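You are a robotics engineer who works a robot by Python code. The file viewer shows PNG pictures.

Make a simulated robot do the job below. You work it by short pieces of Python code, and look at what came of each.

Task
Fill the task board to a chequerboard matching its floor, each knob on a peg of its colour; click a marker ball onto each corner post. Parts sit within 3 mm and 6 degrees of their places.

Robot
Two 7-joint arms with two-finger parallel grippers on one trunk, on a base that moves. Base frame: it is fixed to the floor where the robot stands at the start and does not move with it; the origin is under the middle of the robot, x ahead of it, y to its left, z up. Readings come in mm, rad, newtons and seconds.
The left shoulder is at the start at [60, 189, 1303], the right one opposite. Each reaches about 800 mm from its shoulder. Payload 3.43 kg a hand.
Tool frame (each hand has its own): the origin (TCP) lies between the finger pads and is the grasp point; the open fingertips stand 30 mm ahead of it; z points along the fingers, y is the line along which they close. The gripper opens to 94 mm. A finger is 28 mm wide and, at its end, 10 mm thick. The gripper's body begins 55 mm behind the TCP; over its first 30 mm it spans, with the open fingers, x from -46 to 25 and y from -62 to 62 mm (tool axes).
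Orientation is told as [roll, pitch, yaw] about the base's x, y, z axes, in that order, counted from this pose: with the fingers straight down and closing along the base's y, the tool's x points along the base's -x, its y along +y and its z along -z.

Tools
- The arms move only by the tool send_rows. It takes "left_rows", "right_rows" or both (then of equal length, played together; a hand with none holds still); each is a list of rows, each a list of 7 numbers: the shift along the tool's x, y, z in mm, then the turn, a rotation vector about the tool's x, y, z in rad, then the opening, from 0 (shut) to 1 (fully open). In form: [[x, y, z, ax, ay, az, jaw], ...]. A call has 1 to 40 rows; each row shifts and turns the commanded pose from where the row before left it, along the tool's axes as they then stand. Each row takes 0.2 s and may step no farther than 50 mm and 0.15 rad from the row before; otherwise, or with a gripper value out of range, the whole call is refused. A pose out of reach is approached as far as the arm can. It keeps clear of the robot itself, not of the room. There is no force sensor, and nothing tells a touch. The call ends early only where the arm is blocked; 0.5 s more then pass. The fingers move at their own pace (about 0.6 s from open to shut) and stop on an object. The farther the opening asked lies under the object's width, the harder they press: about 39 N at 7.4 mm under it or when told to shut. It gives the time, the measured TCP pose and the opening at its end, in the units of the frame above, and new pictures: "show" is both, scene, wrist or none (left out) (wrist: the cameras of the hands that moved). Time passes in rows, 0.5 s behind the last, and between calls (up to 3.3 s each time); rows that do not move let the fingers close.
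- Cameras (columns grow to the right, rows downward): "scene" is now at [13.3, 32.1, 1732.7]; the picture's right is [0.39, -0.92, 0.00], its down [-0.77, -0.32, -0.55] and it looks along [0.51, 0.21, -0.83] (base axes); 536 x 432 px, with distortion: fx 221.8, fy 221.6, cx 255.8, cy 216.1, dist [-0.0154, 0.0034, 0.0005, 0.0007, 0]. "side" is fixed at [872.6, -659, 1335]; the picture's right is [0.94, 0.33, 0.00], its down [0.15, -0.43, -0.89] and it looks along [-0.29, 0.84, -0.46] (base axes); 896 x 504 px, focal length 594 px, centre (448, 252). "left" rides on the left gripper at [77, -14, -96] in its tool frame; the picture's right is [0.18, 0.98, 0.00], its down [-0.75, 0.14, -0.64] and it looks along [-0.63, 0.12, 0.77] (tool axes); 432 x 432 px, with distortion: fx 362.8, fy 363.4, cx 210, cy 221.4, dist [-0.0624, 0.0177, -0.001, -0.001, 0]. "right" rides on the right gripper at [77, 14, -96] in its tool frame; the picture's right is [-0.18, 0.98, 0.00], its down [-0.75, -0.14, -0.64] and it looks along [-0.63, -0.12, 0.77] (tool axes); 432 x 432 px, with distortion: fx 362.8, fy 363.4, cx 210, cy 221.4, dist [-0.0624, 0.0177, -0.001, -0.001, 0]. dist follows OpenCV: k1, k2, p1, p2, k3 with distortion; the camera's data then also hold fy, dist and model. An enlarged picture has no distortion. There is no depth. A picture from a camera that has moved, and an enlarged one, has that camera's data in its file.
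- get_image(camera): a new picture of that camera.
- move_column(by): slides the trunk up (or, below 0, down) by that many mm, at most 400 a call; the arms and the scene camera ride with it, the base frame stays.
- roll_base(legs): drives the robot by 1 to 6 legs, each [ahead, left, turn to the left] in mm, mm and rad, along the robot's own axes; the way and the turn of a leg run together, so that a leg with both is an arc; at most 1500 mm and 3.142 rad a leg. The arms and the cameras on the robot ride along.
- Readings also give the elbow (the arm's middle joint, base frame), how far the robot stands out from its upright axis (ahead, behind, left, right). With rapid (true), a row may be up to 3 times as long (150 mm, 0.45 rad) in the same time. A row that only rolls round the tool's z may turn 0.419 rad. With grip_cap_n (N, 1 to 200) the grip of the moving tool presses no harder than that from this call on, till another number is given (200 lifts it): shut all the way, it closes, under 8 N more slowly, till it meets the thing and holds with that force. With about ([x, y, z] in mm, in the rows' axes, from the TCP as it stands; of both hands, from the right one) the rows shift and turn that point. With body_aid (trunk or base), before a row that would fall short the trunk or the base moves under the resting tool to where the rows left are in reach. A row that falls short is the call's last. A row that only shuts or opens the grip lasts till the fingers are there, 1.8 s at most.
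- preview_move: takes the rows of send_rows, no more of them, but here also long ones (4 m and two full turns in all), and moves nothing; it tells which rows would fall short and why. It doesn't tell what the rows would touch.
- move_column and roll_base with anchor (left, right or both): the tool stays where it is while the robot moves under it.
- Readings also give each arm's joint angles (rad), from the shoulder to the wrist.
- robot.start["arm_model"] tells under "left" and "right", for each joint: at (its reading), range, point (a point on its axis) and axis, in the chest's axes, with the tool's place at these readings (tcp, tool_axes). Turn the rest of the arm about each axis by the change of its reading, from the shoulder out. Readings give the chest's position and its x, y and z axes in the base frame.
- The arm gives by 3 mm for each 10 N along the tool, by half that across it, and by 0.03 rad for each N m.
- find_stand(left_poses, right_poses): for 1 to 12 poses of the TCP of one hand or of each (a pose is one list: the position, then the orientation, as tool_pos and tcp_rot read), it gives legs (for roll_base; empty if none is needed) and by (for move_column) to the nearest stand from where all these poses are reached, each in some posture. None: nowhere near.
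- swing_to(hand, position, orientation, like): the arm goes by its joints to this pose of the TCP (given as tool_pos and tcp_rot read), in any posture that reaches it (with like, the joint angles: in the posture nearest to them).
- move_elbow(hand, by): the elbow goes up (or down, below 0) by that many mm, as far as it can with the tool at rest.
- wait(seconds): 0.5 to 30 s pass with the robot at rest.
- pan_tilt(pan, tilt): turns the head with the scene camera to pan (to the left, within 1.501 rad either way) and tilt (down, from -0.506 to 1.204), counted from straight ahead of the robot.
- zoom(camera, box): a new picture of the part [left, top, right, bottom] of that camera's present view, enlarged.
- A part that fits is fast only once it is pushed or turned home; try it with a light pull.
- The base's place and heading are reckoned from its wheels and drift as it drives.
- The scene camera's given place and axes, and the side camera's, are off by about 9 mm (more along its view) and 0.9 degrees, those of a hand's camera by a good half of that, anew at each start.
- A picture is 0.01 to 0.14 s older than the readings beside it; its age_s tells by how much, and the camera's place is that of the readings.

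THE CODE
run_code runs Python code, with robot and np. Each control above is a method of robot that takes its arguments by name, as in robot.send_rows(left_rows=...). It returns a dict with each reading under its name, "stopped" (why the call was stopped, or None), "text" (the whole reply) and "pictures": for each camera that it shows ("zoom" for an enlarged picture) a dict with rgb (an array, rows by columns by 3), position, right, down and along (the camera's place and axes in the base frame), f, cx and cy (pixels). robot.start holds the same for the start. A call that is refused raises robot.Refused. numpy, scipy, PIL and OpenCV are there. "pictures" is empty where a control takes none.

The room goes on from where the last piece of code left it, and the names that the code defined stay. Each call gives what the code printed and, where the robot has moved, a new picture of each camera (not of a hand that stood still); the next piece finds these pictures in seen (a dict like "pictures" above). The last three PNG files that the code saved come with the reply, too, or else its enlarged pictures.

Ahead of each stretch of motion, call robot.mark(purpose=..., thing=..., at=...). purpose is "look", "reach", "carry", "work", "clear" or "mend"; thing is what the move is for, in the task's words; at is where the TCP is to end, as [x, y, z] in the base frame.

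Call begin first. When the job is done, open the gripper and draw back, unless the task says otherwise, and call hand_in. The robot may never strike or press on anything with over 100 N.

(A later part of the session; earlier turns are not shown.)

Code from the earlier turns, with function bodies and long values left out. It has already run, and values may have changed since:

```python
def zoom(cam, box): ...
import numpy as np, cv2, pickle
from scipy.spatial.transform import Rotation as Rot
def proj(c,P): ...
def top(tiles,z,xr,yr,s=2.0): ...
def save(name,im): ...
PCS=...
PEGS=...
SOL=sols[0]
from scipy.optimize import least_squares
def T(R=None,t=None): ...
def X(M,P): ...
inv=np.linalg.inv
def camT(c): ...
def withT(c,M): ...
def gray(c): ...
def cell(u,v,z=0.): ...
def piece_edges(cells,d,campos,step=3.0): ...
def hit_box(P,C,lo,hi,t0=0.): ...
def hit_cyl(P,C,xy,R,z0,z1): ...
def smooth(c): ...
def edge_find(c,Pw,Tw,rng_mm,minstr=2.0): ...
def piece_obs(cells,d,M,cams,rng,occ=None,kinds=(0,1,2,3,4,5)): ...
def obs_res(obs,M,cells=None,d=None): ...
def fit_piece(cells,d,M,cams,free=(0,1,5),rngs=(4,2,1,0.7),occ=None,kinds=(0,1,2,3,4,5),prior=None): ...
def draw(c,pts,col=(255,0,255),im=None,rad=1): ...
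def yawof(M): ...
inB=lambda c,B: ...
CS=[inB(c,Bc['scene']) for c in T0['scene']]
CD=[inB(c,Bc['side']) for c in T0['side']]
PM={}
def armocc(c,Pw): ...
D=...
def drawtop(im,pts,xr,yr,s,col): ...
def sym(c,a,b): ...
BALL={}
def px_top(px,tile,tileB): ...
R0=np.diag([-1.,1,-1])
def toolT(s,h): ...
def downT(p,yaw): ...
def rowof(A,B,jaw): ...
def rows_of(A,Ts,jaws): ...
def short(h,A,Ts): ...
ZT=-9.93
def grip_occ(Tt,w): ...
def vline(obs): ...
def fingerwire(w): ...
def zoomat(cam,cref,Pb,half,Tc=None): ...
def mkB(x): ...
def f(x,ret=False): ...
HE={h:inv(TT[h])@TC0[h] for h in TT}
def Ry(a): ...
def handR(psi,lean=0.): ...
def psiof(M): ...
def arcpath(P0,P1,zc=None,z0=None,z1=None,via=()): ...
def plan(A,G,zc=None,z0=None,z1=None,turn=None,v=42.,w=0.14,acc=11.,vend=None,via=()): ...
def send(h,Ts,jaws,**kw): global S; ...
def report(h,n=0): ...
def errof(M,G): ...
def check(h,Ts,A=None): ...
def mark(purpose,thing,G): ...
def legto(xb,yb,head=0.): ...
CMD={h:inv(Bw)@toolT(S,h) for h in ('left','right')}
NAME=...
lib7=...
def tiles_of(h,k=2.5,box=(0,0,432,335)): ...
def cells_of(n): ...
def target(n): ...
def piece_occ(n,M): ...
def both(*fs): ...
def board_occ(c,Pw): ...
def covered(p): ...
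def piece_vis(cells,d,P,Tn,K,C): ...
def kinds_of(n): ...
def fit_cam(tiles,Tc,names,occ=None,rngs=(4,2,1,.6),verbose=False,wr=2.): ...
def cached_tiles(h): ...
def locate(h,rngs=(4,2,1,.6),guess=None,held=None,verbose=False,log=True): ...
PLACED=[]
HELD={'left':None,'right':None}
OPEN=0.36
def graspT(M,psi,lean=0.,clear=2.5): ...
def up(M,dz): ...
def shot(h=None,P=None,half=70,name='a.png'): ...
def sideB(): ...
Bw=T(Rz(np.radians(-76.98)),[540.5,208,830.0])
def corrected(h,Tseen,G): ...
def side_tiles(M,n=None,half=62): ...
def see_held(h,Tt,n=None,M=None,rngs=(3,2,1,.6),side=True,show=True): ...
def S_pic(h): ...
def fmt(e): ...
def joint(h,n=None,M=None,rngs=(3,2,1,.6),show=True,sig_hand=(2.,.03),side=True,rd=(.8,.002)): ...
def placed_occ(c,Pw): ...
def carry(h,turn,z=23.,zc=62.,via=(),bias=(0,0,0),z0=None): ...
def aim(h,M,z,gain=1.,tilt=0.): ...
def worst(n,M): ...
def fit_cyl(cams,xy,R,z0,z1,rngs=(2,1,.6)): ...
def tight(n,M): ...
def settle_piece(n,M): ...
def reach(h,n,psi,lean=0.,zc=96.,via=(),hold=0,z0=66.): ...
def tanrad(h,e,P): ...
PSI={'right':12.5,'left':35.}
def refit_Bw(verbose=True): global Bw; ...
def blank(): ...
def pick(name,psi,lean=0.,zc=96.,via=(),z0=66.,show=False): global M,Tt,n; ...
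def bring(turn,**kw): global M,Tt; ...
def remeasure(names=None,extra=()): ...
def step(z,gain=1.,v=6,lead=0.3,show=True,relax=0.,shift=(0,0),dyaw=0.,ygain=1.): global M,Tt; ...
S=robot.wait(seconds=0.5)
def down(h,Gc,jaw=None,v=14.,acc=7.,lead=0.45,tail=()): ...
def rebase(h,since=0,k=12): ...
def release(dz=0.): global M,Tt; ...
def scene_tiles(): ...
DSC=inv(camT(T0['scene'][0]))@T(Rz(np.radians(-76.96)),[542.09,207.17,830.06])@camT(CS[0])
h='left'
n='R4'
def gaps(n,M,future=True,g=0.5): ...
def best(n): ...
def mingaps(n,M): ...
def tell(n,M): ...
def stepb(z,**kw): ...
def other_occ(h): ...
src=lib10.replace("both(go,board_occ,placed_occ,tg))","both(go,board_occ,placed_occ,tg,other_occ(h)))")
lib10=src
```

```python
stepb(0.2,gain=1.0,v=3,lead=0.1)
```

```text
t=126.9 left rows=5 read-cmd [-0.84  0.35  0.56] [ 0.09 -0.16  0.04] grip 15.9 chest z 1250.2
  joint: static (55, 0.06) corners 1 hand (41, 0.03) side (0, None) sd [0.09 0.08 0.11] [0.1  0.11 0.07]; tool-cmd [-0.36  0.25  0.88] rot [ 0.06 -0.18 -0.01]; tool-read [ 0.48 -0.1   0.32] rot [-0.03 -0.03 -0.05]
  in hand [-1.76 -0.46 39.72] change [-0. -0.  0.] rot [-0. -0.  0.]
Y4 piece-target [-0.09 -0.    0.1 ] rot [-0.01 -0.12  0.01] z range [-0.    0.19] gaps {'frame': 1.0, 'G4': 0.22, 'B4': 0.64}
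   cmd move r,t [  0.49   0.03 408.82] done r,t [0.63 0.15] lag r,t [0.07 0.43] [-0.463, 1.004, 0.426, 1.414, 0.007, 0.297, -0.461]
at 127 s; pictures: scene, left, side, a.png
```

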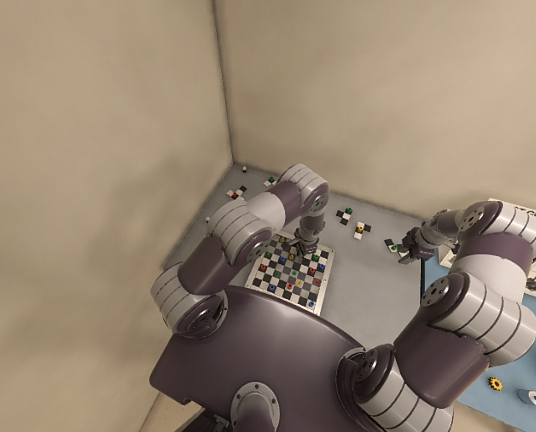

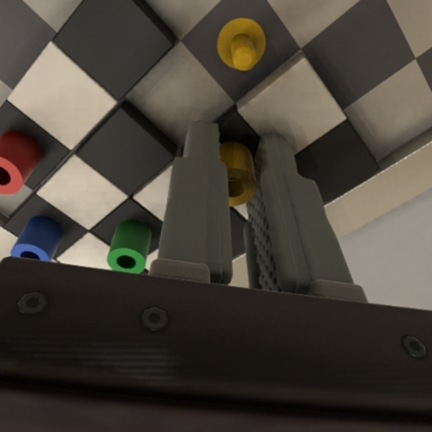

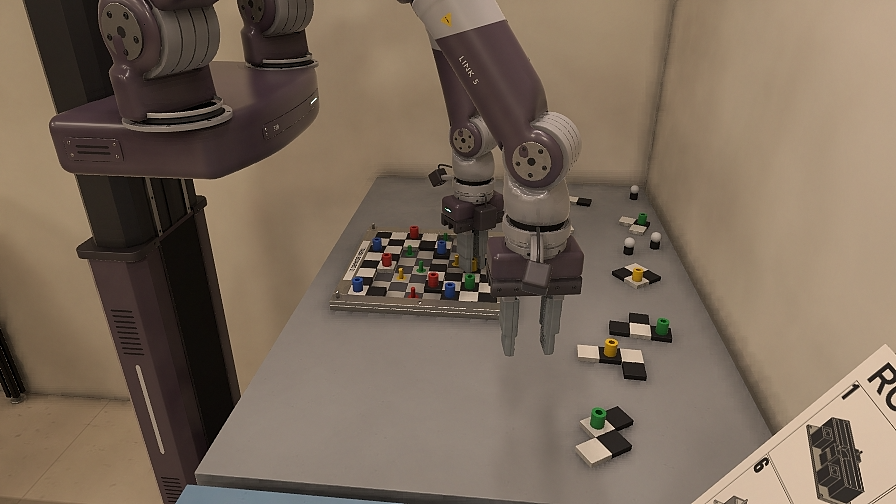

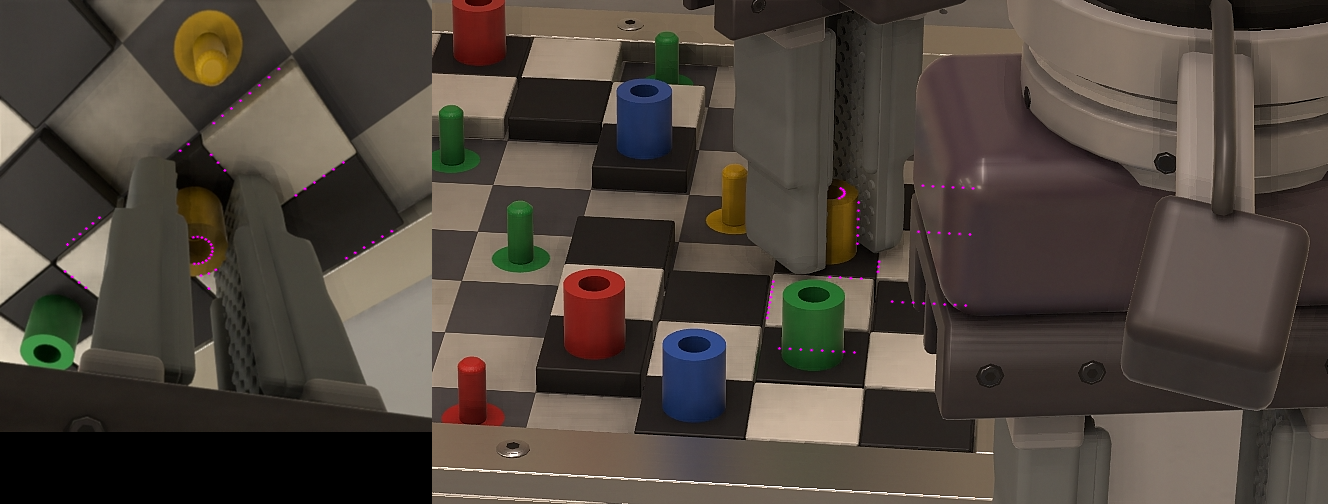

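```python
release()
if pick('Y3',-60):
    bring(79,z=25); print('best',best(n))
```

```text
t=127.4 left rows=1 read-cmd [-0.52  1.3   1.26] [ 0.09 -0.16  0.04] grip 33.6 chest z 1250.3
  joint: static (58, 0.09) corners 1 hand (86, 0.06) side (0, None) sd [0.12 0.11 0.1 ] [0.05 0.05 0.23]; tool-cmd [-0.49  0.95  0.96] rot [ 0.04 -0.17  0.  ]; tool-read [ 0.02 -0.36 -0.3 ] rot [-0.05 -0.02 -0.04]
  in hand [-1.38 -0.76 39.87] change [-0.12 -0.48 -0.15] rot [0.03 0.11 1.33]
Y4 piece-target [-0.35  0.2   0.03] rot [-0.    0.    1.35] z range [0.03 0.03] gaps {'frame': 0.48, 'G4': -0.86, 'B4': 1.22}
t=131.2 left rows=16 read-cmd [-1.99 -1.   -0.54] [-0.13 -0.01  0.15] grip 14.8 chest z 1250.0
  joint: static (0, None) corners 0 hand (62, 0.02) side (0, None) sd [0.83 0.85 0.94] [0.57 0.37 0.27]; tool-cmd [-1.99 -1.   -0.54] rot [-0.13 -0.01  0.15]; tool-read [-0.  0.  0.] rot [-0. -0. -0.]
  in hand [-1.02 -0.45 39.27] change [-0.87 -0.97  0.05] rot [0.15 0.07 0.06]
piece moved [-0.87 -0.97  0.05] rot [0.15 0.07 0.06]
t=134.7 left rows=16 read-cmd [-0.97  0.15 -1.37] [0.14 0.16 0.34] grip 14.8 chest z 1250.0
  joint: static (17, 0.1) corners 0 hand (59, 0.01) side (0, None) sd [0.35 0.33 0.88] [0.48 0.39 0.24]; tool-cmd [-1.26 -0.51 -1.64] rot [0.12 0.17 0.35]; tool-read [-0.29 -0.66 -0.26] rot [-0.01  0.01  0.  ]
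  in hand [-1.23 -0.35 39.64] change [-0.17  0.16 -0.37] rot [ 0.09 -0.17 -0.11]
Y3 piece-target [-1.56 -0.27 22.99] rot [ 0.22 -0.    0.23] z range [22.82 23.05] gaps {'frame': -0.61, 'Y4': 1.24}
lag r,t [ -0.79   1.11 406.09] [-0.232, 0.906, 0.464, 1.452, 0.012, 0.312, 0.553]
best (array([-0.4703748 , -0.13076331,  0.60311237]), {'frame': 0.38, 'Y4': 0.25})
at 135 s; pictures: scene, left, side, a.png
```

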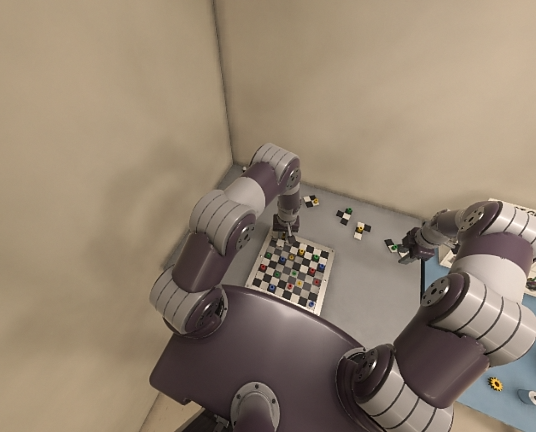

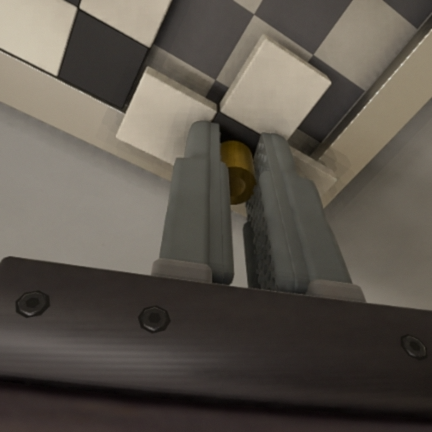

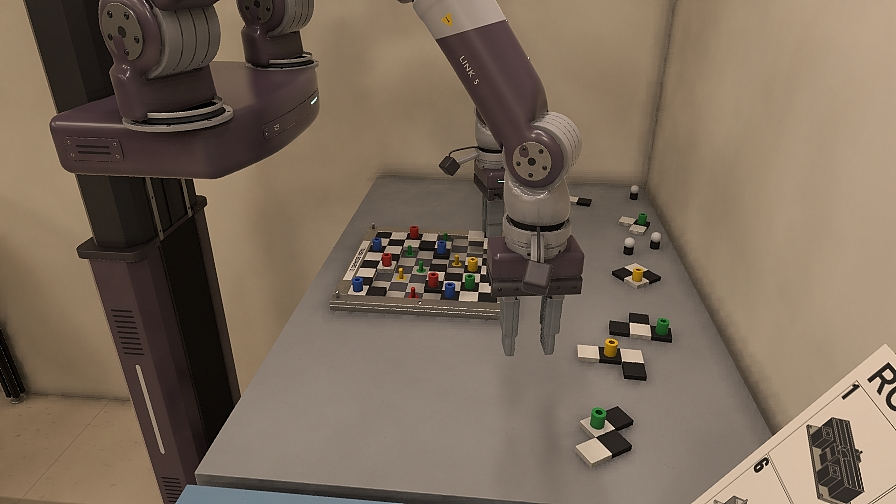

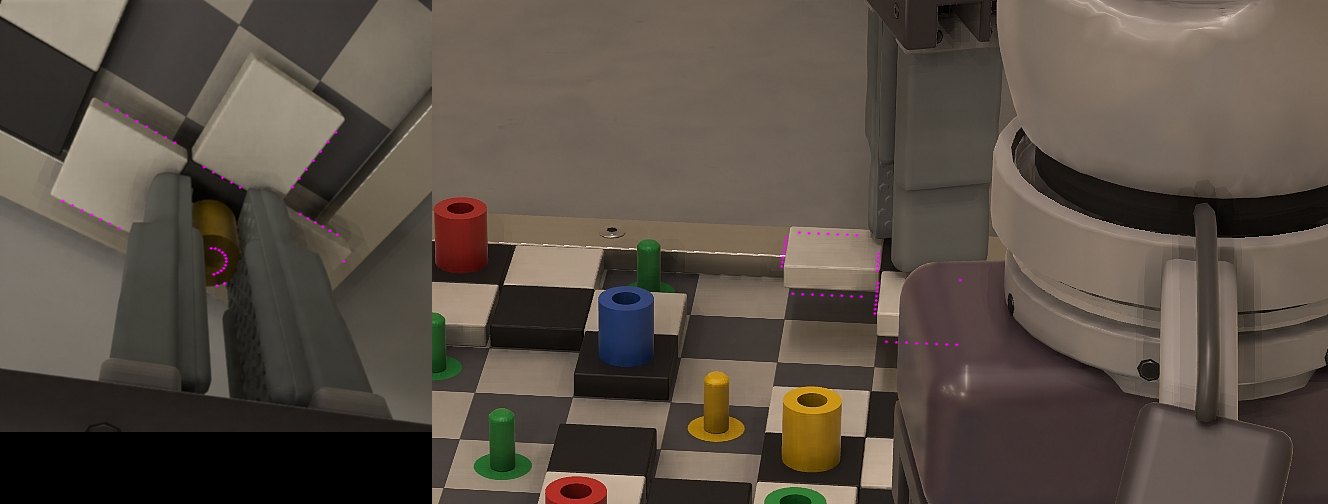

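```python
lib16 = r'''
def other_occ(h):
    k='left' if h=='right' else 'right'; Ti=inv(inv(Bw)@toolT(S,k))
    bx=[((-27,-58,-125),(28,58,-53)),((-48,-22,-118),(-25,22,-68)),((-36,-36,-330),(36,36,-120)),((-44,-25,-330),(44,25,-120)),((-25,-44,-330),(25,44,-120)),((-16,-36,-55),(16,36,32)),((50,-20,-135),(105,35,-80))]
    def occ(c,P):
        Q=X(Ti,P); C=X(Ti,c['position']); return np.any([hit_box(Q,C,np.array(a,float),np.array(b,float)) for a,b in bx],0)
    return occ
def floor_lines():
    cs={c for k in PLACED for c in SOL[k][2]}; P=[];Tn=[]
    for u in range(8):
        for v in range(8):
            for d in((1,0),(0,1)):
                c=(u+d[0],v+d[1])
                if max(c)>7 or (u,v) in cs or c in cs: continue
                for s in np.arange(-10.5,10.6,3): P.append(cell(u,v)+15*np.array([*d,0.])+s*np.array([d[1],d[0],0.])); Tn.append([d[1],d[0],0.])
    return np.array(P).reshape(-1,3),np.array(Tn).reshape(-1,3)
def peg_occ(c,P):
    done={SOL[k][0] for k in PLACED}; o=np.zeros(len(P),bool)
    for pg in PEGS: o|=hit_cyl(P,c['position'],cell(*pg)[:2],10.5 if pg in done else 5.5,0.1,27.5 if pg in done else 19.5)
    return o
def static_obs(cs,names,rng,oc):
    ob=[]; P,Tn=floor_lines()
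    for k in names:
        for o in piece_obs(cells_of(k),D,PM[k],cs,rng,both(oc,board_occ,tight(k,PM[k]) if k in PLACED else None),(0,1,3,4,5) if k in PLACED else (0,1,2,3,4,5)):
            ob.append((o['c'],X(PM[k],o['P']),o['uv'],o['n'],o['sc']))
    if len(P):
        N=np.stack([Tn[:,1],Tn[:,0],Tn[:,2]],1); vis=np.ones(len(P),bool)
        for s in(-1.5,1.5): vis&=~both(oc,board_occ,placed_occ,peg_occ)(cs[0],P+s*N)
        vis&=(P-cs[0]['position'])@cs[0]['along']>30
        if vis.any():
            for c in cs:
                uv,nn,sc,ok=edge_find(c,P[vis],Tn[vis],rng,minstr=4.)
                if ok.sum()>2: ob.append((c,P[vis][ok],uv[ok],nn[ok],sc[ok]))
    return ob
def scene_tiles(pts=((-70,-70),(-70,70),(70,-70),(70,70))):
    Tc=inv(Bw)@camT(zoom('scene',[0,0,100,80]))@DSC
    ref=withT(S_pic('scene'),Tc); tl=[zoomat('scene',ref,np.array([x,y,0.]),60) for x,y in pts]
    for c in tl: smooth(c); gray(c)
    oc=both(other_occ('left'),other_occ('right'),*[piece_occ(v[0],inv(Bw)@toolT(S,k)@v[1]) for k,v in HELD.items() if v and v[0] in PCS])
    Tc,info=fit_cam(tl,Tc,[k for k in PCS if k not in [v[0] for v in HELD.values() if v]],oc,rngs=(5,3,2,1,.6)); print('scene',info)
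    return [withT(c,Tc) for c in tl]
'''
open('lib16.py','w').write(lib16); exec(lib16)
a=lib10.index("        for k in names:\n"); b=lib10.index("        for c in cs:\n            hh,ww")
lib10=lib10[:a]+"        ob=static_obs(cs,names,rng,oc)\n"+lib10[b:]
lib10=lib10.replace("flat=False):","flat=False,extra=()):").replace("os_=piece_obs(cells,D,M,sd,rng","os_=piece_obs(cells,D,M,sd+list(extra),rng"); exec(lib10)
a=lib7.index("        for n in names:\n            M=PM[n]"); b=lib7.index("        co=[]\n")
lib7=lib7[:a]+"        ob=static_obs(cs,names,rng,occ)\n"+lib7[b:]; exec(lib7)
def remeasure(names=None,extra=(),rngs=(1.5,1,.6)):
    occs=[other_occ('left'),other_occ('right')]+[piece_occ(v[0],inv(Bw)@toolT(S,k)@v[1]) for k,v in HELD.items() if v and v[0] in PCS]
    for k in (names or PLACED):
        sd=side_tiles(PM[k],k)+list(extra); oc=both(*occs,board_occ,placed_occ,tight(k,PM[k]))
        M2,info=fit_piece(cells_of(k),D,PM[k],sd,rngs=rngs,occ=oc,kinds=(0,1,3,4,5),prior=np.array([.3,.3,0,0,0,10]))
        e=errof(M2,target(k)); print(k,np.round(e[[0,1,5]],2),'was',np.round(errof(PM[k],target(k))[[0,1,5]],2),info['n'],round(info['med'],2))
        if info['n']>30 and info['med']<0.15: PM[k]=M2
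st=scene_tiles(); remeasure(extra=st)
Tt,M=joint(h,extra=st); tell(n,M); print(best(n))
save('b.png',np.rot90(top(st,7.4,(-145,145),(-145,145),s=3),-1))
```

```text
scene {'n': 3034, 'nc': 25, 'med': 0.109}
R3 [ 0.09 -0.41  0.16] was [ 0.12 -0.48  0.1 ] 301 0.11
R2 [ 0.14 -0.44  0.05] was [ 0.11 -0.51  0.03] 368 0.11
B3 [-0.55 -0.34  0.1 ] was [-0.5  -0.39  0.03] 427 0.08
G4 [-0.2  -0.26 -0.48] was [ 0.22 -0.54  0.32] 179 0.11
B2 [-0.15 -0.47  0.23] was [-0.18 -0.48  0.17] 244 0.06
R4 [-0.3  -0.42 -0.29] was [-0.22 -0.42 -0.25] 288 0.09
B1 [-0.07 -0.4  -0.12] was [-0.16 -0.39 -0.22] 347 0.08
B4 [-0.02  0.06 -0.16] was [-0.07  0.11 -0.19] 311 0.12
Y4 [-0.27  0.16 -0.03] was [-0.35  0.2   1.35] 308 0.14
  joint: static (53, 0.06) corners 0 hand (60, 0.05) side (43, 0.08) sd [0.12 0.1  0.27] [0.39 0.37 0.19]; tool-cmd [-0.89 -0.29 -0.1 ] rot [0.12 0.11 0.29]; tool-read [ 0.09 -0.44  1.27] rot [-0.02 -0.05 -0.05]
  in hand [-0.96 -0.37 39.17] change [ 0.11 -0.25  0.47] rot [-0.32  0.19  0.12]
Y3 piece-target [-1.03 -0.3  24.99] rot [-0.12  0.13  0.29] z range [24.86 25.12] gaps {'frame': -0.1, 'Y4': 1.7}
(array([-0.06629777, -0.0993014 ,  0.0087759 ]), {'frame': 0.93, 'Y4': 0.81})
at 135 s; pictures: a.png, b.png
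```

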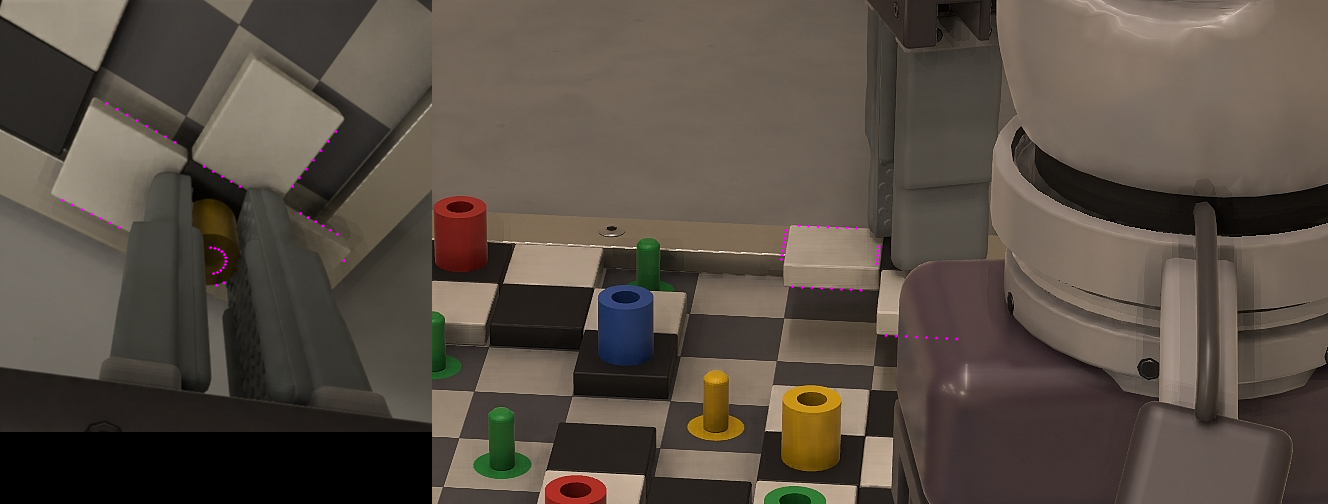

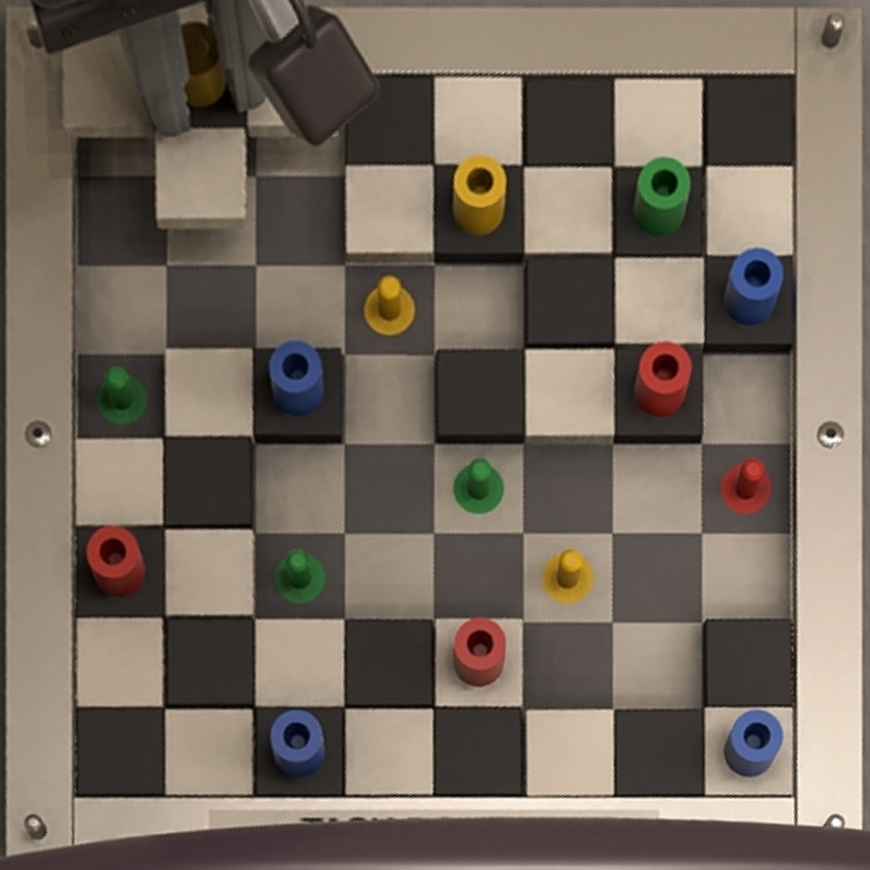

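```python
tl=[withT(c,Tt@HE[h]) for c in cached_tiles(h)]; oc=both(grip_occ(Tt,16),piece_occ(n,M),board_occ,tight('Y4',PM['Y4']))
for cams,nm in((tl,'hand'),(st,'scene')):
    M1,i1=fit_piece(cells_of('Y4'),D,PM['Y4'],cams,rngs=(1.5,1,.6),occ=oc,kinds=(0,1,3,4,5),prior=np.array([.3,.3,0,0,0,3])); print(nm,fmt(errof(M1,target('Y4'))),i1['n'],round(i1['med'],2))
stepb(11,gain=1.,relax=0.4,v=4,lead=0.15)
```

```text
hand [-0.08  0.4   0.  ] rot [0.   0.   0.38] 16 0.02
scene [-0.28  0.13  0.  ] rot [ 0.    0.   -0.35] 228 0.14
t=135.9 left rows=5 read-cmd [-0.5  -0.18 -0.68] [-0.02  0.1  -0.  ] grip 14.8 chest z 1250.7
  joint: static (43, 0.04) corners 0 hand (60, 0.03) side (19, 0.03) sd [0.07 0.13 0.14] [0.18 0.18 0.12]; tool-cmd [-0.89 -0.15  0.1 ] rot [-0.05  0.1  -0.03]; tool-read [-0.38  0.03  0.78] rot [-0.03 -0.   -0.02]
  in hand [-1.   -0.41 39.26] change [ 0.02  0.06 -0.09] rot [ 0.1  -0.02 -0.04]
Y3 piece-target [-0.39 -0.13 11.11] rot [-0.19  0.1  -0.34] z range [10.98 11.29] gaps {'frame': 0.53, 'Y4': 1.06}
   cmd move r,t [  0.22  -0.56 406.45] done r,t [ 0.3  -0.59] lag r,t [-0.35  0.83] [-0.234, 0.948, 0.464, 1.421, 0.012, 0.304, 0.546]
at 136 s; pictures: scene, left, side, a.png
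```

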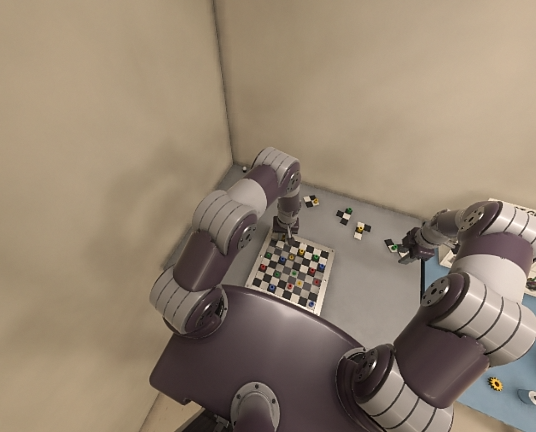

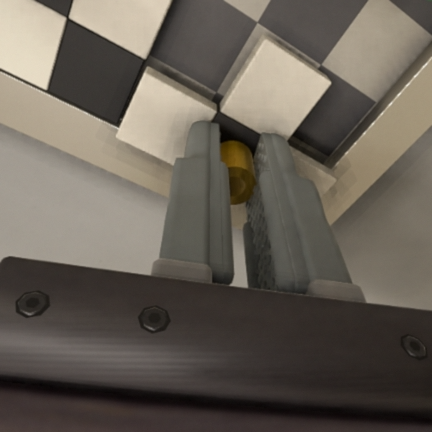

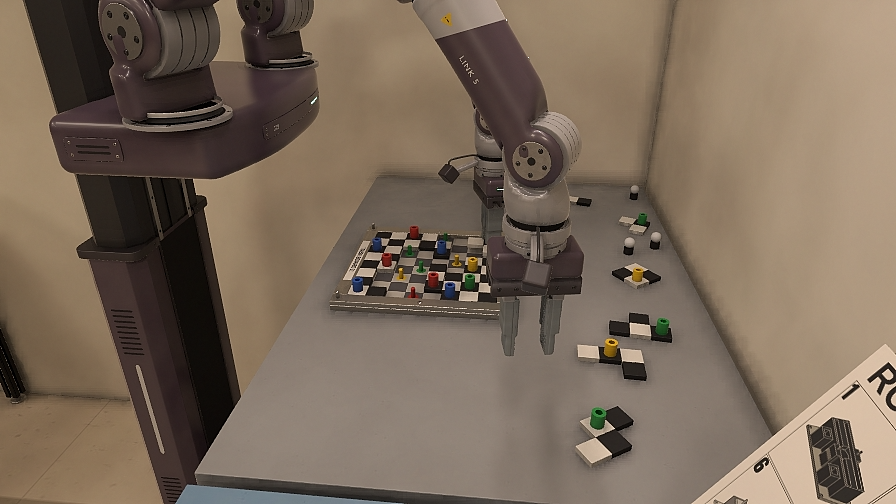

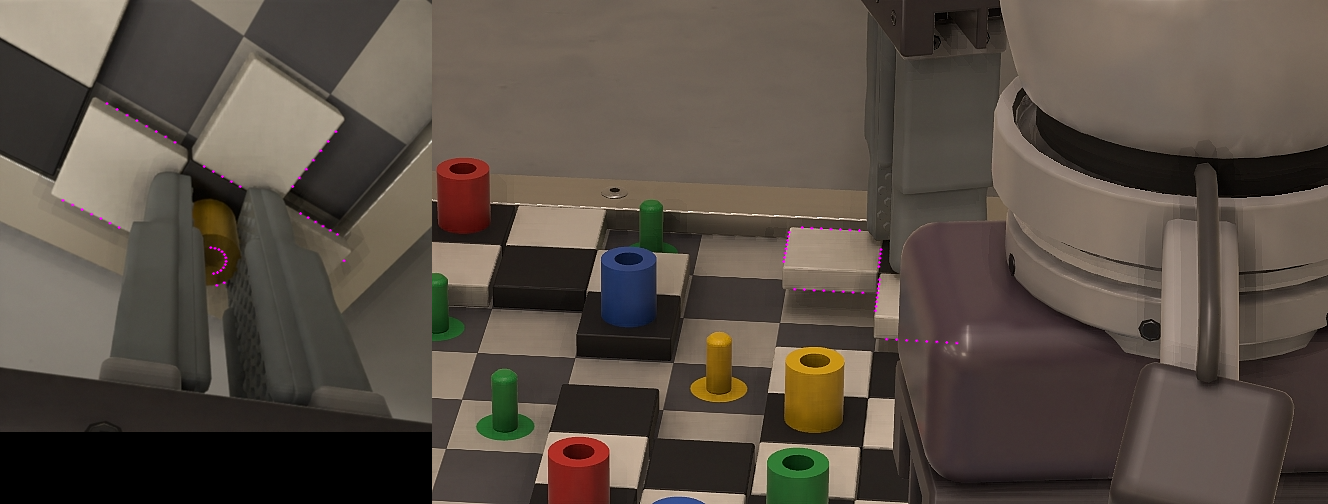

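```python
stepb(0.1,gain=0.9,ygain=0.7,v=3,lead=0.1)
```

```text
t=137.1 left rows=5 read-cmd [ 0.42 -0.28  0.23] [-0.02  0.1   0.32] grip 14.8 chest z 1250.7
  joint: static (51, 0.06) corners 0 hand (43, 0.03) side (19, 0.12) sd [0.07 0.1  0.15] [0.11 0.12 0.07]; tool-cmd [-0.29 -0.63  0.35] rot [-0.05  0.11  0.23]; tool-read [-0.71 -0.35  0.12] rot [-0.02  0.01 -0.09]
  in hand [-1.   -0.41 39.27] change [ 0.   -0.   -0.01] rot [ 0.01 -0.   -0.  ]
Y3 piece-target [ 0.49 -0.59  0.34] rot [-0.18  0.11  0.16] z range [0.2  0.51] gaps {'frame': 1.45, 'Y4': 0.21}
   cmd move r,t [  0.1   -0.28 406.01] done r,t [-0.24 -0.96] lag r,t [-0.68  0.14] [-0.237, 0.977, 0.468, 1.4, 0.009, 0.291, 0.562]
at 137 s; pictures: scene, left, side, a.png
```

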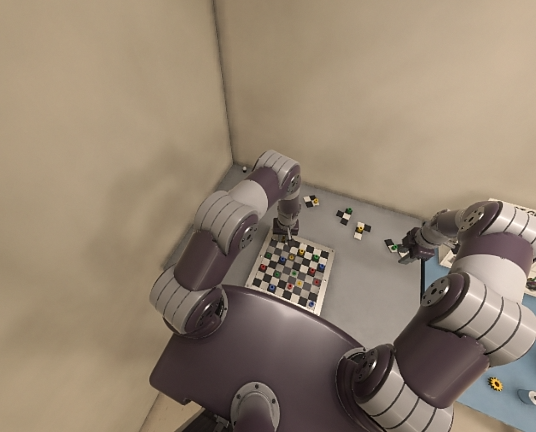

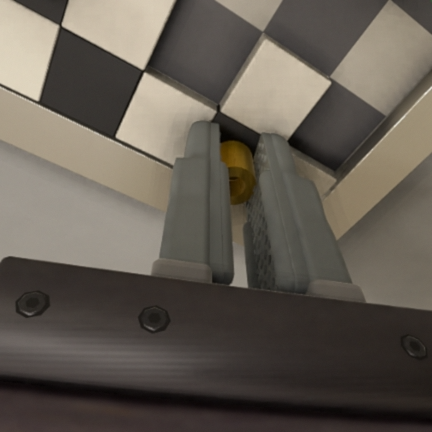

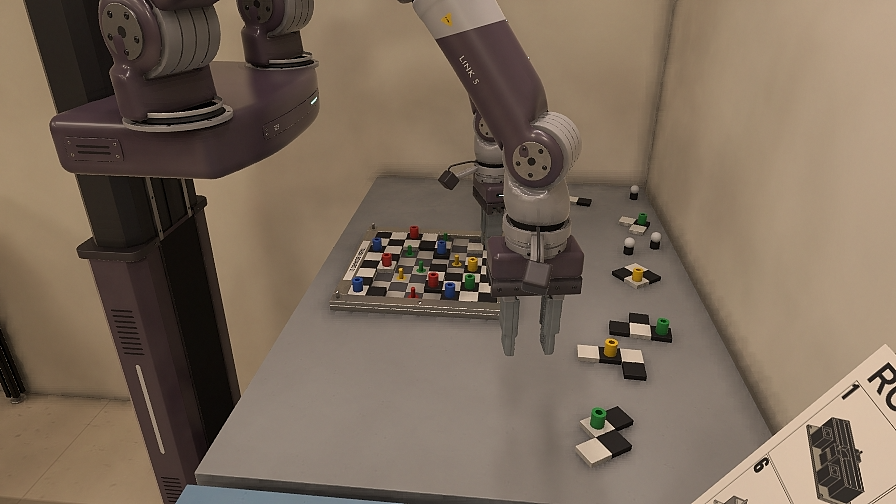

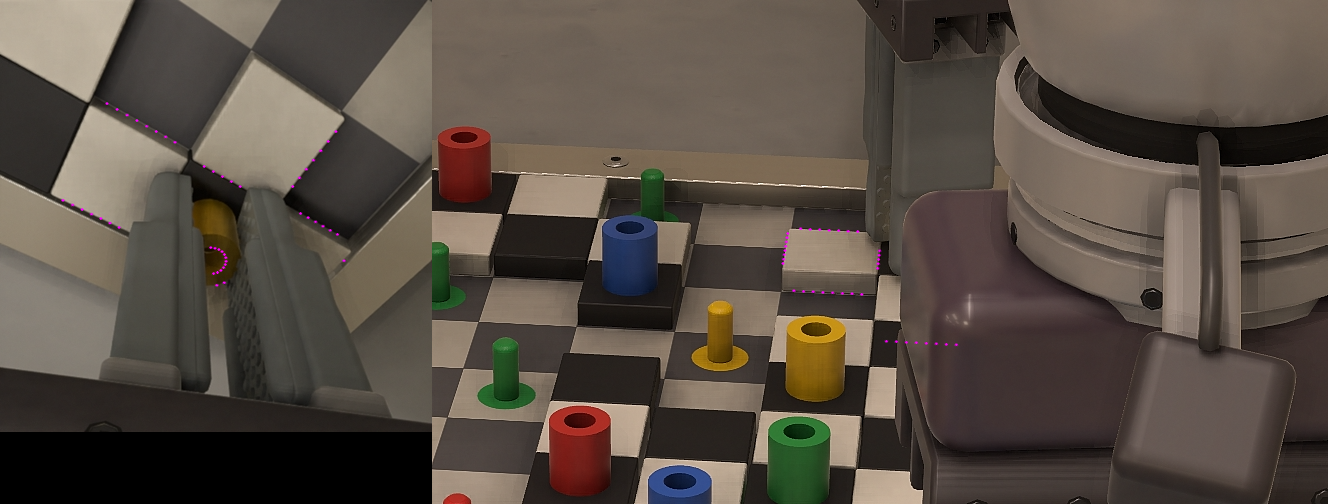

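```python
G_=T(None,[-0.6,0.6,-0.1])@CMD[h]; send(h,[G_],0.); release()
def pose6(Mb):
    Mw=Bw@Mb; return [float(x) for x in np.r_[Mw[:3,3],Rot.from_matrix(Mw[:3,:3]@R0).as_euler('xyz')]]
here=X(inv(Bw),[*S['robot x, y, heading'][:2],0]); print('stand now',np.round(here,1),np.degrees(S['robot x, y, heading'][2])-yawof(Bw)-90)
def feasible(hh,poses,x0,y0,dz=0):
    sh=T(None,[here[0]-x0,here[1]-y0,-dz]); r=robot.find_stand(**{hh+'_poses':[pose6(sh@p) for p in poses]})
    return (r.get('legs'),r.get('by'))
def pp(name,psi,lean):
    G=graspT(PM[name],psi,lean); P=target(name)@inv(PM[name])@G
    return [G,up(G,70)],[P,up(P,62)]
for name,hh,psi,lean in [('G3','right',100,0),('Y2','right',30,0),('G2','right',0,12),('Y1','right',10,18),('R1','left',-30,0),('G1','left',-10,22)]:
    a,b=pp(name,psi,lean); print(name,'pick',feasible(hh,a,-10,-265),'place',feasible(hh,b,-10,-265))
```

```text
t=137.6 left rows=1 read-cmd [0.2  0.02 0.43] [-0.1   0.14  0.21] grip 14.8 chest z 1250.7
t=138.1 left rows=1 read-cmd [0.38 1.22 1.53] [-0.06  0.21  0.32] grip 34.1 chest z 1250.8
  joint: static (45, 0.04) corners 0 hand (89, 0.05) side (18, 0.11) sd [0.08 0.13 0.09] [0.05 0.05 0.18]; tool-cmd [-0.38  0.55  1.02] rot [-0.07  0.22  0.26]; tool-read [-0.75 -0.67 -0.51] rot [-0.01  0.01 -0.07]
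  in hand [-0.4  -0.41 40.14] change [ 0.2  -0.57 -0.87] rot [ 0.19 -0.22 -0.26]
Y3 piece-target [-0.08  0.61  0.04] rot [-0.    0.   -0.07] z range [0.03 0.04] gaps {'frame': 0.34, 'Y4': 0.82}
stand now [  18.2 -354.9 -830.2] -0.09092652094439302
G3 pick ([[75.0, 0.0, 0.0]], 0.0) place ([], 0.0)
Y2 pick ([[75.0, 0.0, 0.0]], 0.0) place ([], 0.0)
G2 pick ([[75.0, 0.0, 0.0]], -100.0) place ([], 0.0)
Y1 pick ([[75.0, 75.0, 0.0]], 0.0) place ([], 0.0)
R1 pick ([[75.0, 0.0, 0.0]], 0.0) place ([], 0.0)
G1 pick ([[75.0, 0.0, 0.0]], -100.0) place ([], 0.0)
at 138 s; pictures: scene, left, side, 797_zoom.png, 798_zoom.png, 799_zoom.png
```

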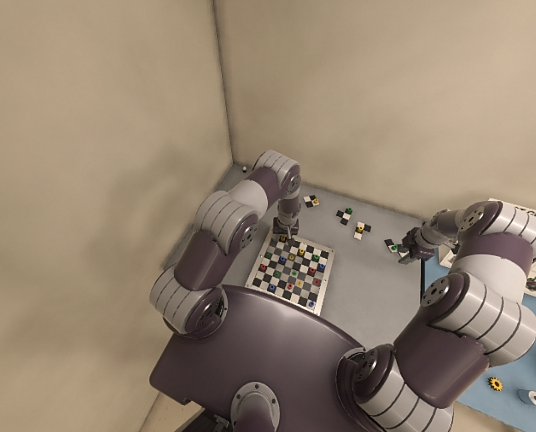

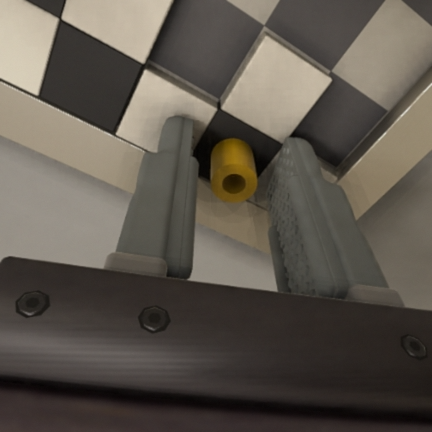

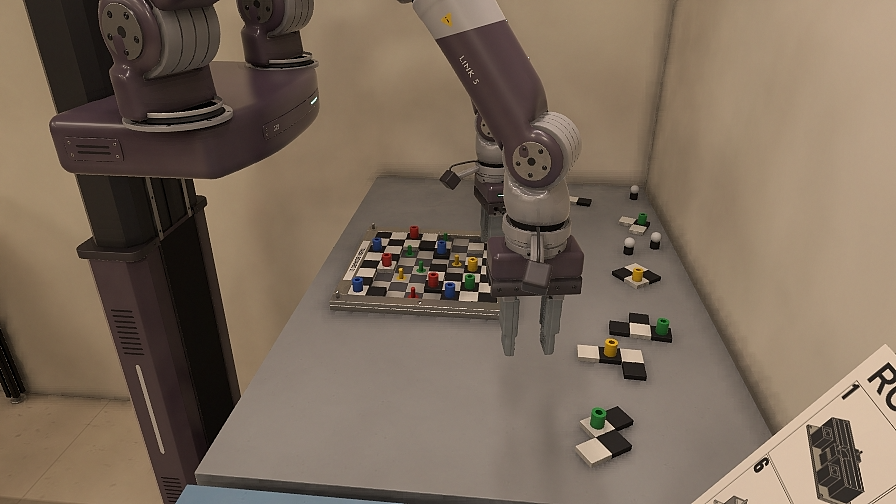

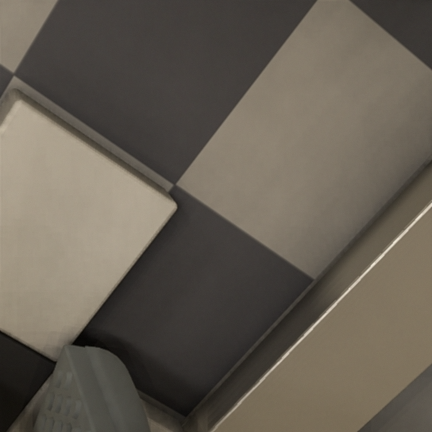

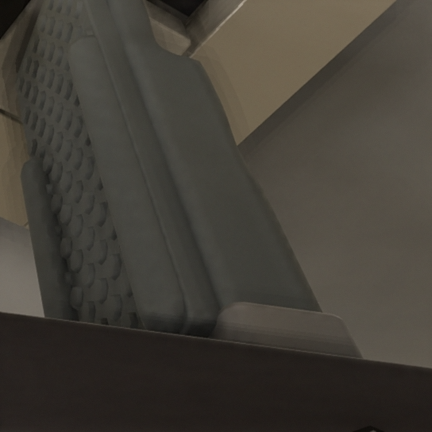

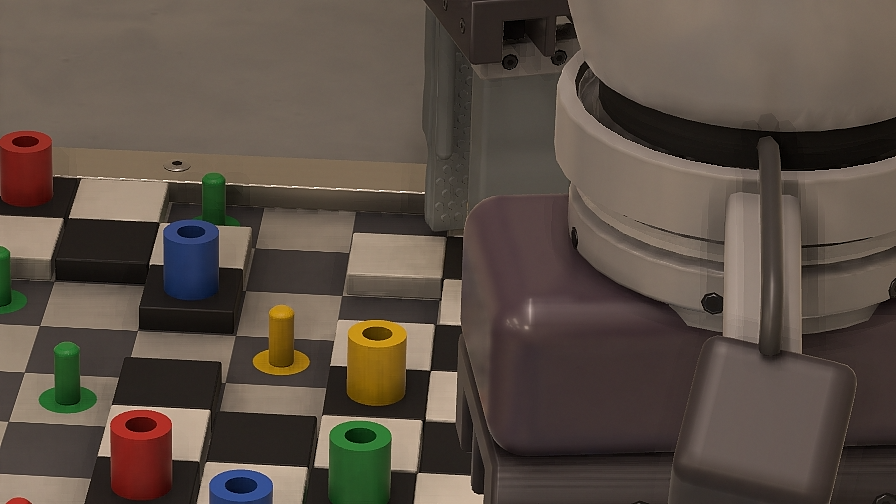

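```python
G=T(handR(-30),[-330,140,125.])
Ts,u=plan(CMD[h],G,zc=125,z0=66,turn=-30-PSI[h])
if check(h,Ts):
    mark('reach',NAME['R1'],G); send(h,Ts,OPEN); PSI[h]=-30
def prev(hh,name,psi,lean,turn,x0,y0,dz=0):
    sh=T(None,[here[0]-x0,here[1]-y0,-dz]); (G,Gu),(P,Pu)=pp(name,psi,lean)
    seq=[]; A=CMD[hh]
    for B_,tn in((sh@Gu,psi-PSI[hh]),(sh@G,0),(sh@Gu,0),(sh@Pu,turn),(sh@P,0)):
        Ts,u=plan(A,B_,turn=tn,v=150,w=0.5,acc=1e4); seq+=Ts; A=B_
    r=robot.preview_move(**{hh+'_rows':rows_of(CMD[hh],seq,[OPEN]*len(seq))}); print(name,psi,lean,len(seq),r['text'][:230])
for a in [('right','G3',100,0,-213),('right','Y2',30,0,93),('right','G2',0,10,187.4),('right','Y1',10,14,143),('left','R1',-30,0,105),('left','G1',-10,18,114.5)]: prev(*a,-15,-258)
```

```text
t=141.4 left rows=12 read-cmd [ 0.56 -2.14 -1.91] [-0.08 -0.02  0.4 ] grip 34.1 chest z 1250.3
G3 100 0 12 every row is in reach
Y2 30 0 10 every row is in reach
G2 0 10 14 every row is in reach
Y1 10 14 12 every row is in reach
R1 -30 0 8 every row is in reach
G1 -10 18 9 every row is in reach
at 141 s; pictures: scene, left, side
```

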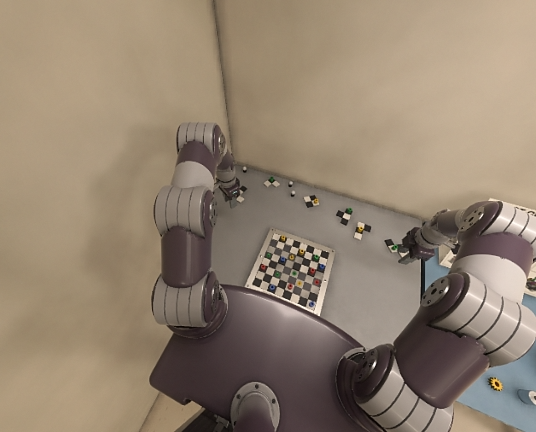

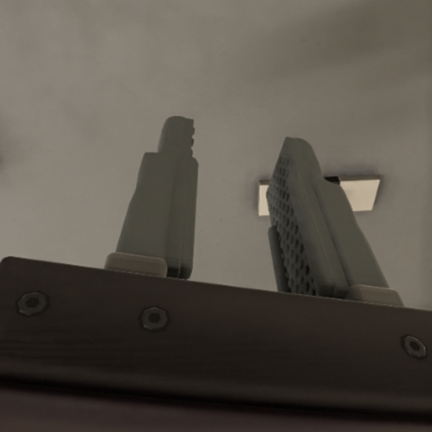

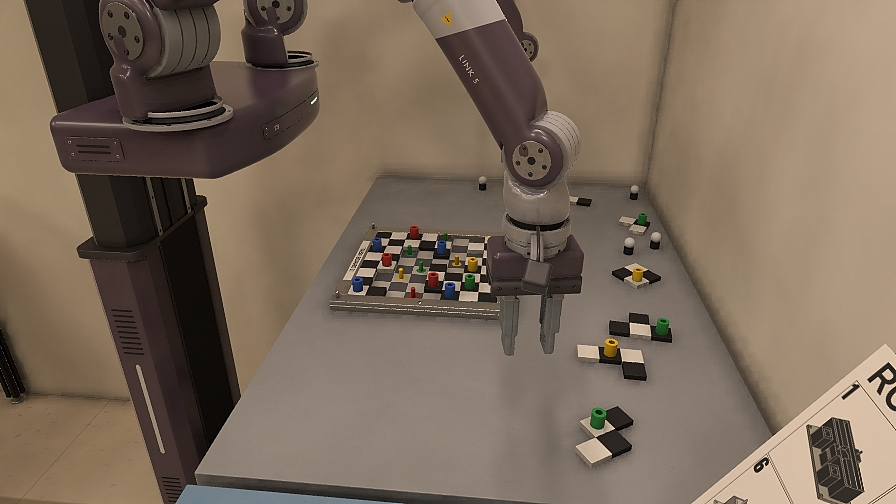

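```python
def ball_edges(C,d):
    """ball on its socket, origin under the socket. C: camera in that frame"""
    P=[];Tn=[];K=[]; c0=np.array([0,0,d['zb']]); v=C-c0; L=np.linalg.norm(v); v/=L
    e1=np.cross([0,0,1.],v); e1/=np.linalg.norm(e1); e2=np.cross(v,e1); rb=d['Rb']; rr=rb*np.sqrt(1-(rb/L)**2)
    for a in np.arange(0,2*np.pi,np.pi/18):
        P.append(c0+v*rb*rb/L+rr*(np.cos(a)*e1+np.sin(a)*e2)); Tn.append(-np.sin(a)*e1+np.cos(a)*e2); K.append(0)
    R=d['Rs']; a0=np.arctan2(C[1],C[0]); da=np.arccos(min(1,R/np.hypot(C[0],C[1])))
    for a in(a0+da,a0-da):
        for zz in np.linspace(.15,.85,6): P.append(np.array([R*np.cos(a),R*np.sin(a),d['hs']*zz])); Tn.append(np.array([0,0,1.])); K.append(1)
    for a in a0+np.linspace(-1.2,1.2,13): P.append(np.array([R*np.cos(a),R*np.sin(a),0])); Tn.append(np.array([-np.sin(a),np.cos(a),0])); K.append(2)
    return np.array(P),np.array(Tn),np.array(K)
def ball_obs(M,cams,d,rng,occ=None):
    ob=[]
    for c in cams:
        C=X(inv(M),c['position']); P,Tn,K=ball_edges(C,d); Pw=X(M,P)
        uv,nn,sc,ok=edge_find(c,Pw,Tn@M[:3,:3].T,rng)
        Dd=C-P; Dd/=np.linalg.norm(Dd,axis=1,keepdims=True); q=np.array([0,0,d['zb']])-P
        ok&=~((K>0)&(np.linalg.norm(np.cross(q,Dd),axis=1)<d['Rb']+1))
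        ok&=~((K==0)&(P[:,2]<d['hs']+1.5))
        if occ is not None: ok&=~occ(c,Pw)
        if ok.sum()>2: ob.append(dict(c=c,ok=ok,uv=uv[ok],n=nn[ok],sc=sc[ok]))
    return ob
def ball_res(ob,M,d):
    r=[((proj(o['c'],X(M,ball_edges(X(inv(M),o['c']['position']),d)[0][o['ok']]))-o['uv'])*o['n']).sum(1)/o['sc'] for o in ob]
    return np.concatenate(r) if r else np.zeros(0)
DB=dict(Rb=9.5,zb=23.,Rs=8.5,hs=14.); BM={k:T(None,[*v[:2],ZT]) for k,v in BALL.items()}
for rng in(2,1,.6):
    obs={k:ball_obs(BM[k],CS+CD,DB,rng) for k in BM}
    def f(x):
        d=dict(DB,Rb=x[0],zb=x[1],Rs=x[2]); return np.concatenate([ball_res(obs[k],T(None,[*x[3+2*i:5+2*i],0])@BM[k],d) for i,k in enumerate(BM)])
    r=least_squares(f,np.r_[DB['Rb'],DB['zb'],DB['Rs'],np.zeros(8)],loss='cauchy',f_scale=.2); DB.update(Rb=r.x[0],zb=r.x[1],Rs=r.x[2])
    for i,k in enumerate(BM): BM[k]=T(None,[*r.x[3+2*i:5+2*i],0])@BM[k]
print(DB,np.median(np.abs(r.fun)),{k:np.round(v[:2,3],1) for k,v in BM.items()})
c=zoomat('side',sideB(),BM['M4'][:3,3]+[0,0,15],10); P,_,_=ball_edges(X(inv(BM['M4']),c['position']),DB)
ring=np.array([[DB['Rs']*np.cos(a),DB['Rs']*np.sin(a),14] for a in np.arange(0,6.28,.2)])
im=draw(c,X(BM['M4'],np.r_[P,ring]),rad=.5); save('a.png',cv2.resize(im[152:352,300:600],None,fx=3.5,fy=3.5,interpolation=cv2.INTER_CUBIC))
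def ballT(M,psi,lean,zg=13.):
    R=handR(psi,lean); return T(R,M[:3,3]+[0,0,zg]-23*R[:,2])
def prevball(hh,k,psi,lean,post,psi2,x0,y0):
    sh=T(None,[here[0]-x0,here[1]-y0,0]); G=ballT(BM[k],psi,lean); P=ballT(T(None,[132*post[0],132*post[1],8]),psi2,lean); seq=[]; A=CMD[hh]
    for B_ in(up(G,50),G,up(G,70),up(P,40),P):
        Ts,u=plan(A,sh@B_,v=150,w=0.5,acc=1e4); seq+=Ts; A=sh@B_
    r=robot.preview_move(**{hh+'_rows':rows_of(CMD[hh],seq,[OPEN]*len(seq))}); print(k,psi,lean,len(seq),r['text'][:130])
for ln in(16,20,24): prevball('left','M2',15,ln,(-1,1),0,-30,-255)
for ln in(12,16,20): prevball('left','M3',-7,ln,(-1,1),0,-30,-255)
for ln in(0,10): prevball('left','M4',-10,ln,(-1,1),0,-30,-255)
for a in [('right','G3',100,0,-213),('right','G2',0,6,187.4),('right','Y1',10,10,143),('left','R1',-30,0,105),('left','G1',-10,14,114.5)]: prev(*a,-30,-255)
```

```text
{'Rb': np.float64(9.692470781550709), 'zb': np.float64(22.19890762357671), 'Rs': np.float64(8.884509605241014), 'hs': 14.0} 0.15001385249634133 {'M1': array([-418.7,   70.5]), 'M2': array([-396.6,  420.1]), 'M3': array([-141.9,  416.7]), 'M4': array([-112.2,  362.1])}
M2 15 16 8 left hand would fall short: row 3 (row 3: the arm is stretched; short by 40.0 mm and 0.0 rad; another posture of the arm reaches t
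M2 15 20 8 every row is in reach
M2 15 24 8 every row is in reach
M3 -7 12 7 left hand would fall short: row 3 (row 3: joint 6 at its end (1 is at the shoulder); short by 13.0 mm and 0.0 rad; another posture
M3 -7 16 7 every row is in reach
M3 -7 20 7 every row is in reach
M4 -10 0 7 left hand would fall short: row 2, 3, 4 (row 2: joint 6 at its end (1 is at the shoulder); short by 5.0 mm and 0.0 rad; another po
M4 -10 10 7 every row is in reach
G3 100 0 12 every row is in reach
G2 0 6 14 every row is in reach
Y1 10 10 12 every row is in reach
R1 -30 0 8 every row is in reach
G1 -10 14 9 every row is in reach
at 141 s; pictures: scene, side, a.png
```

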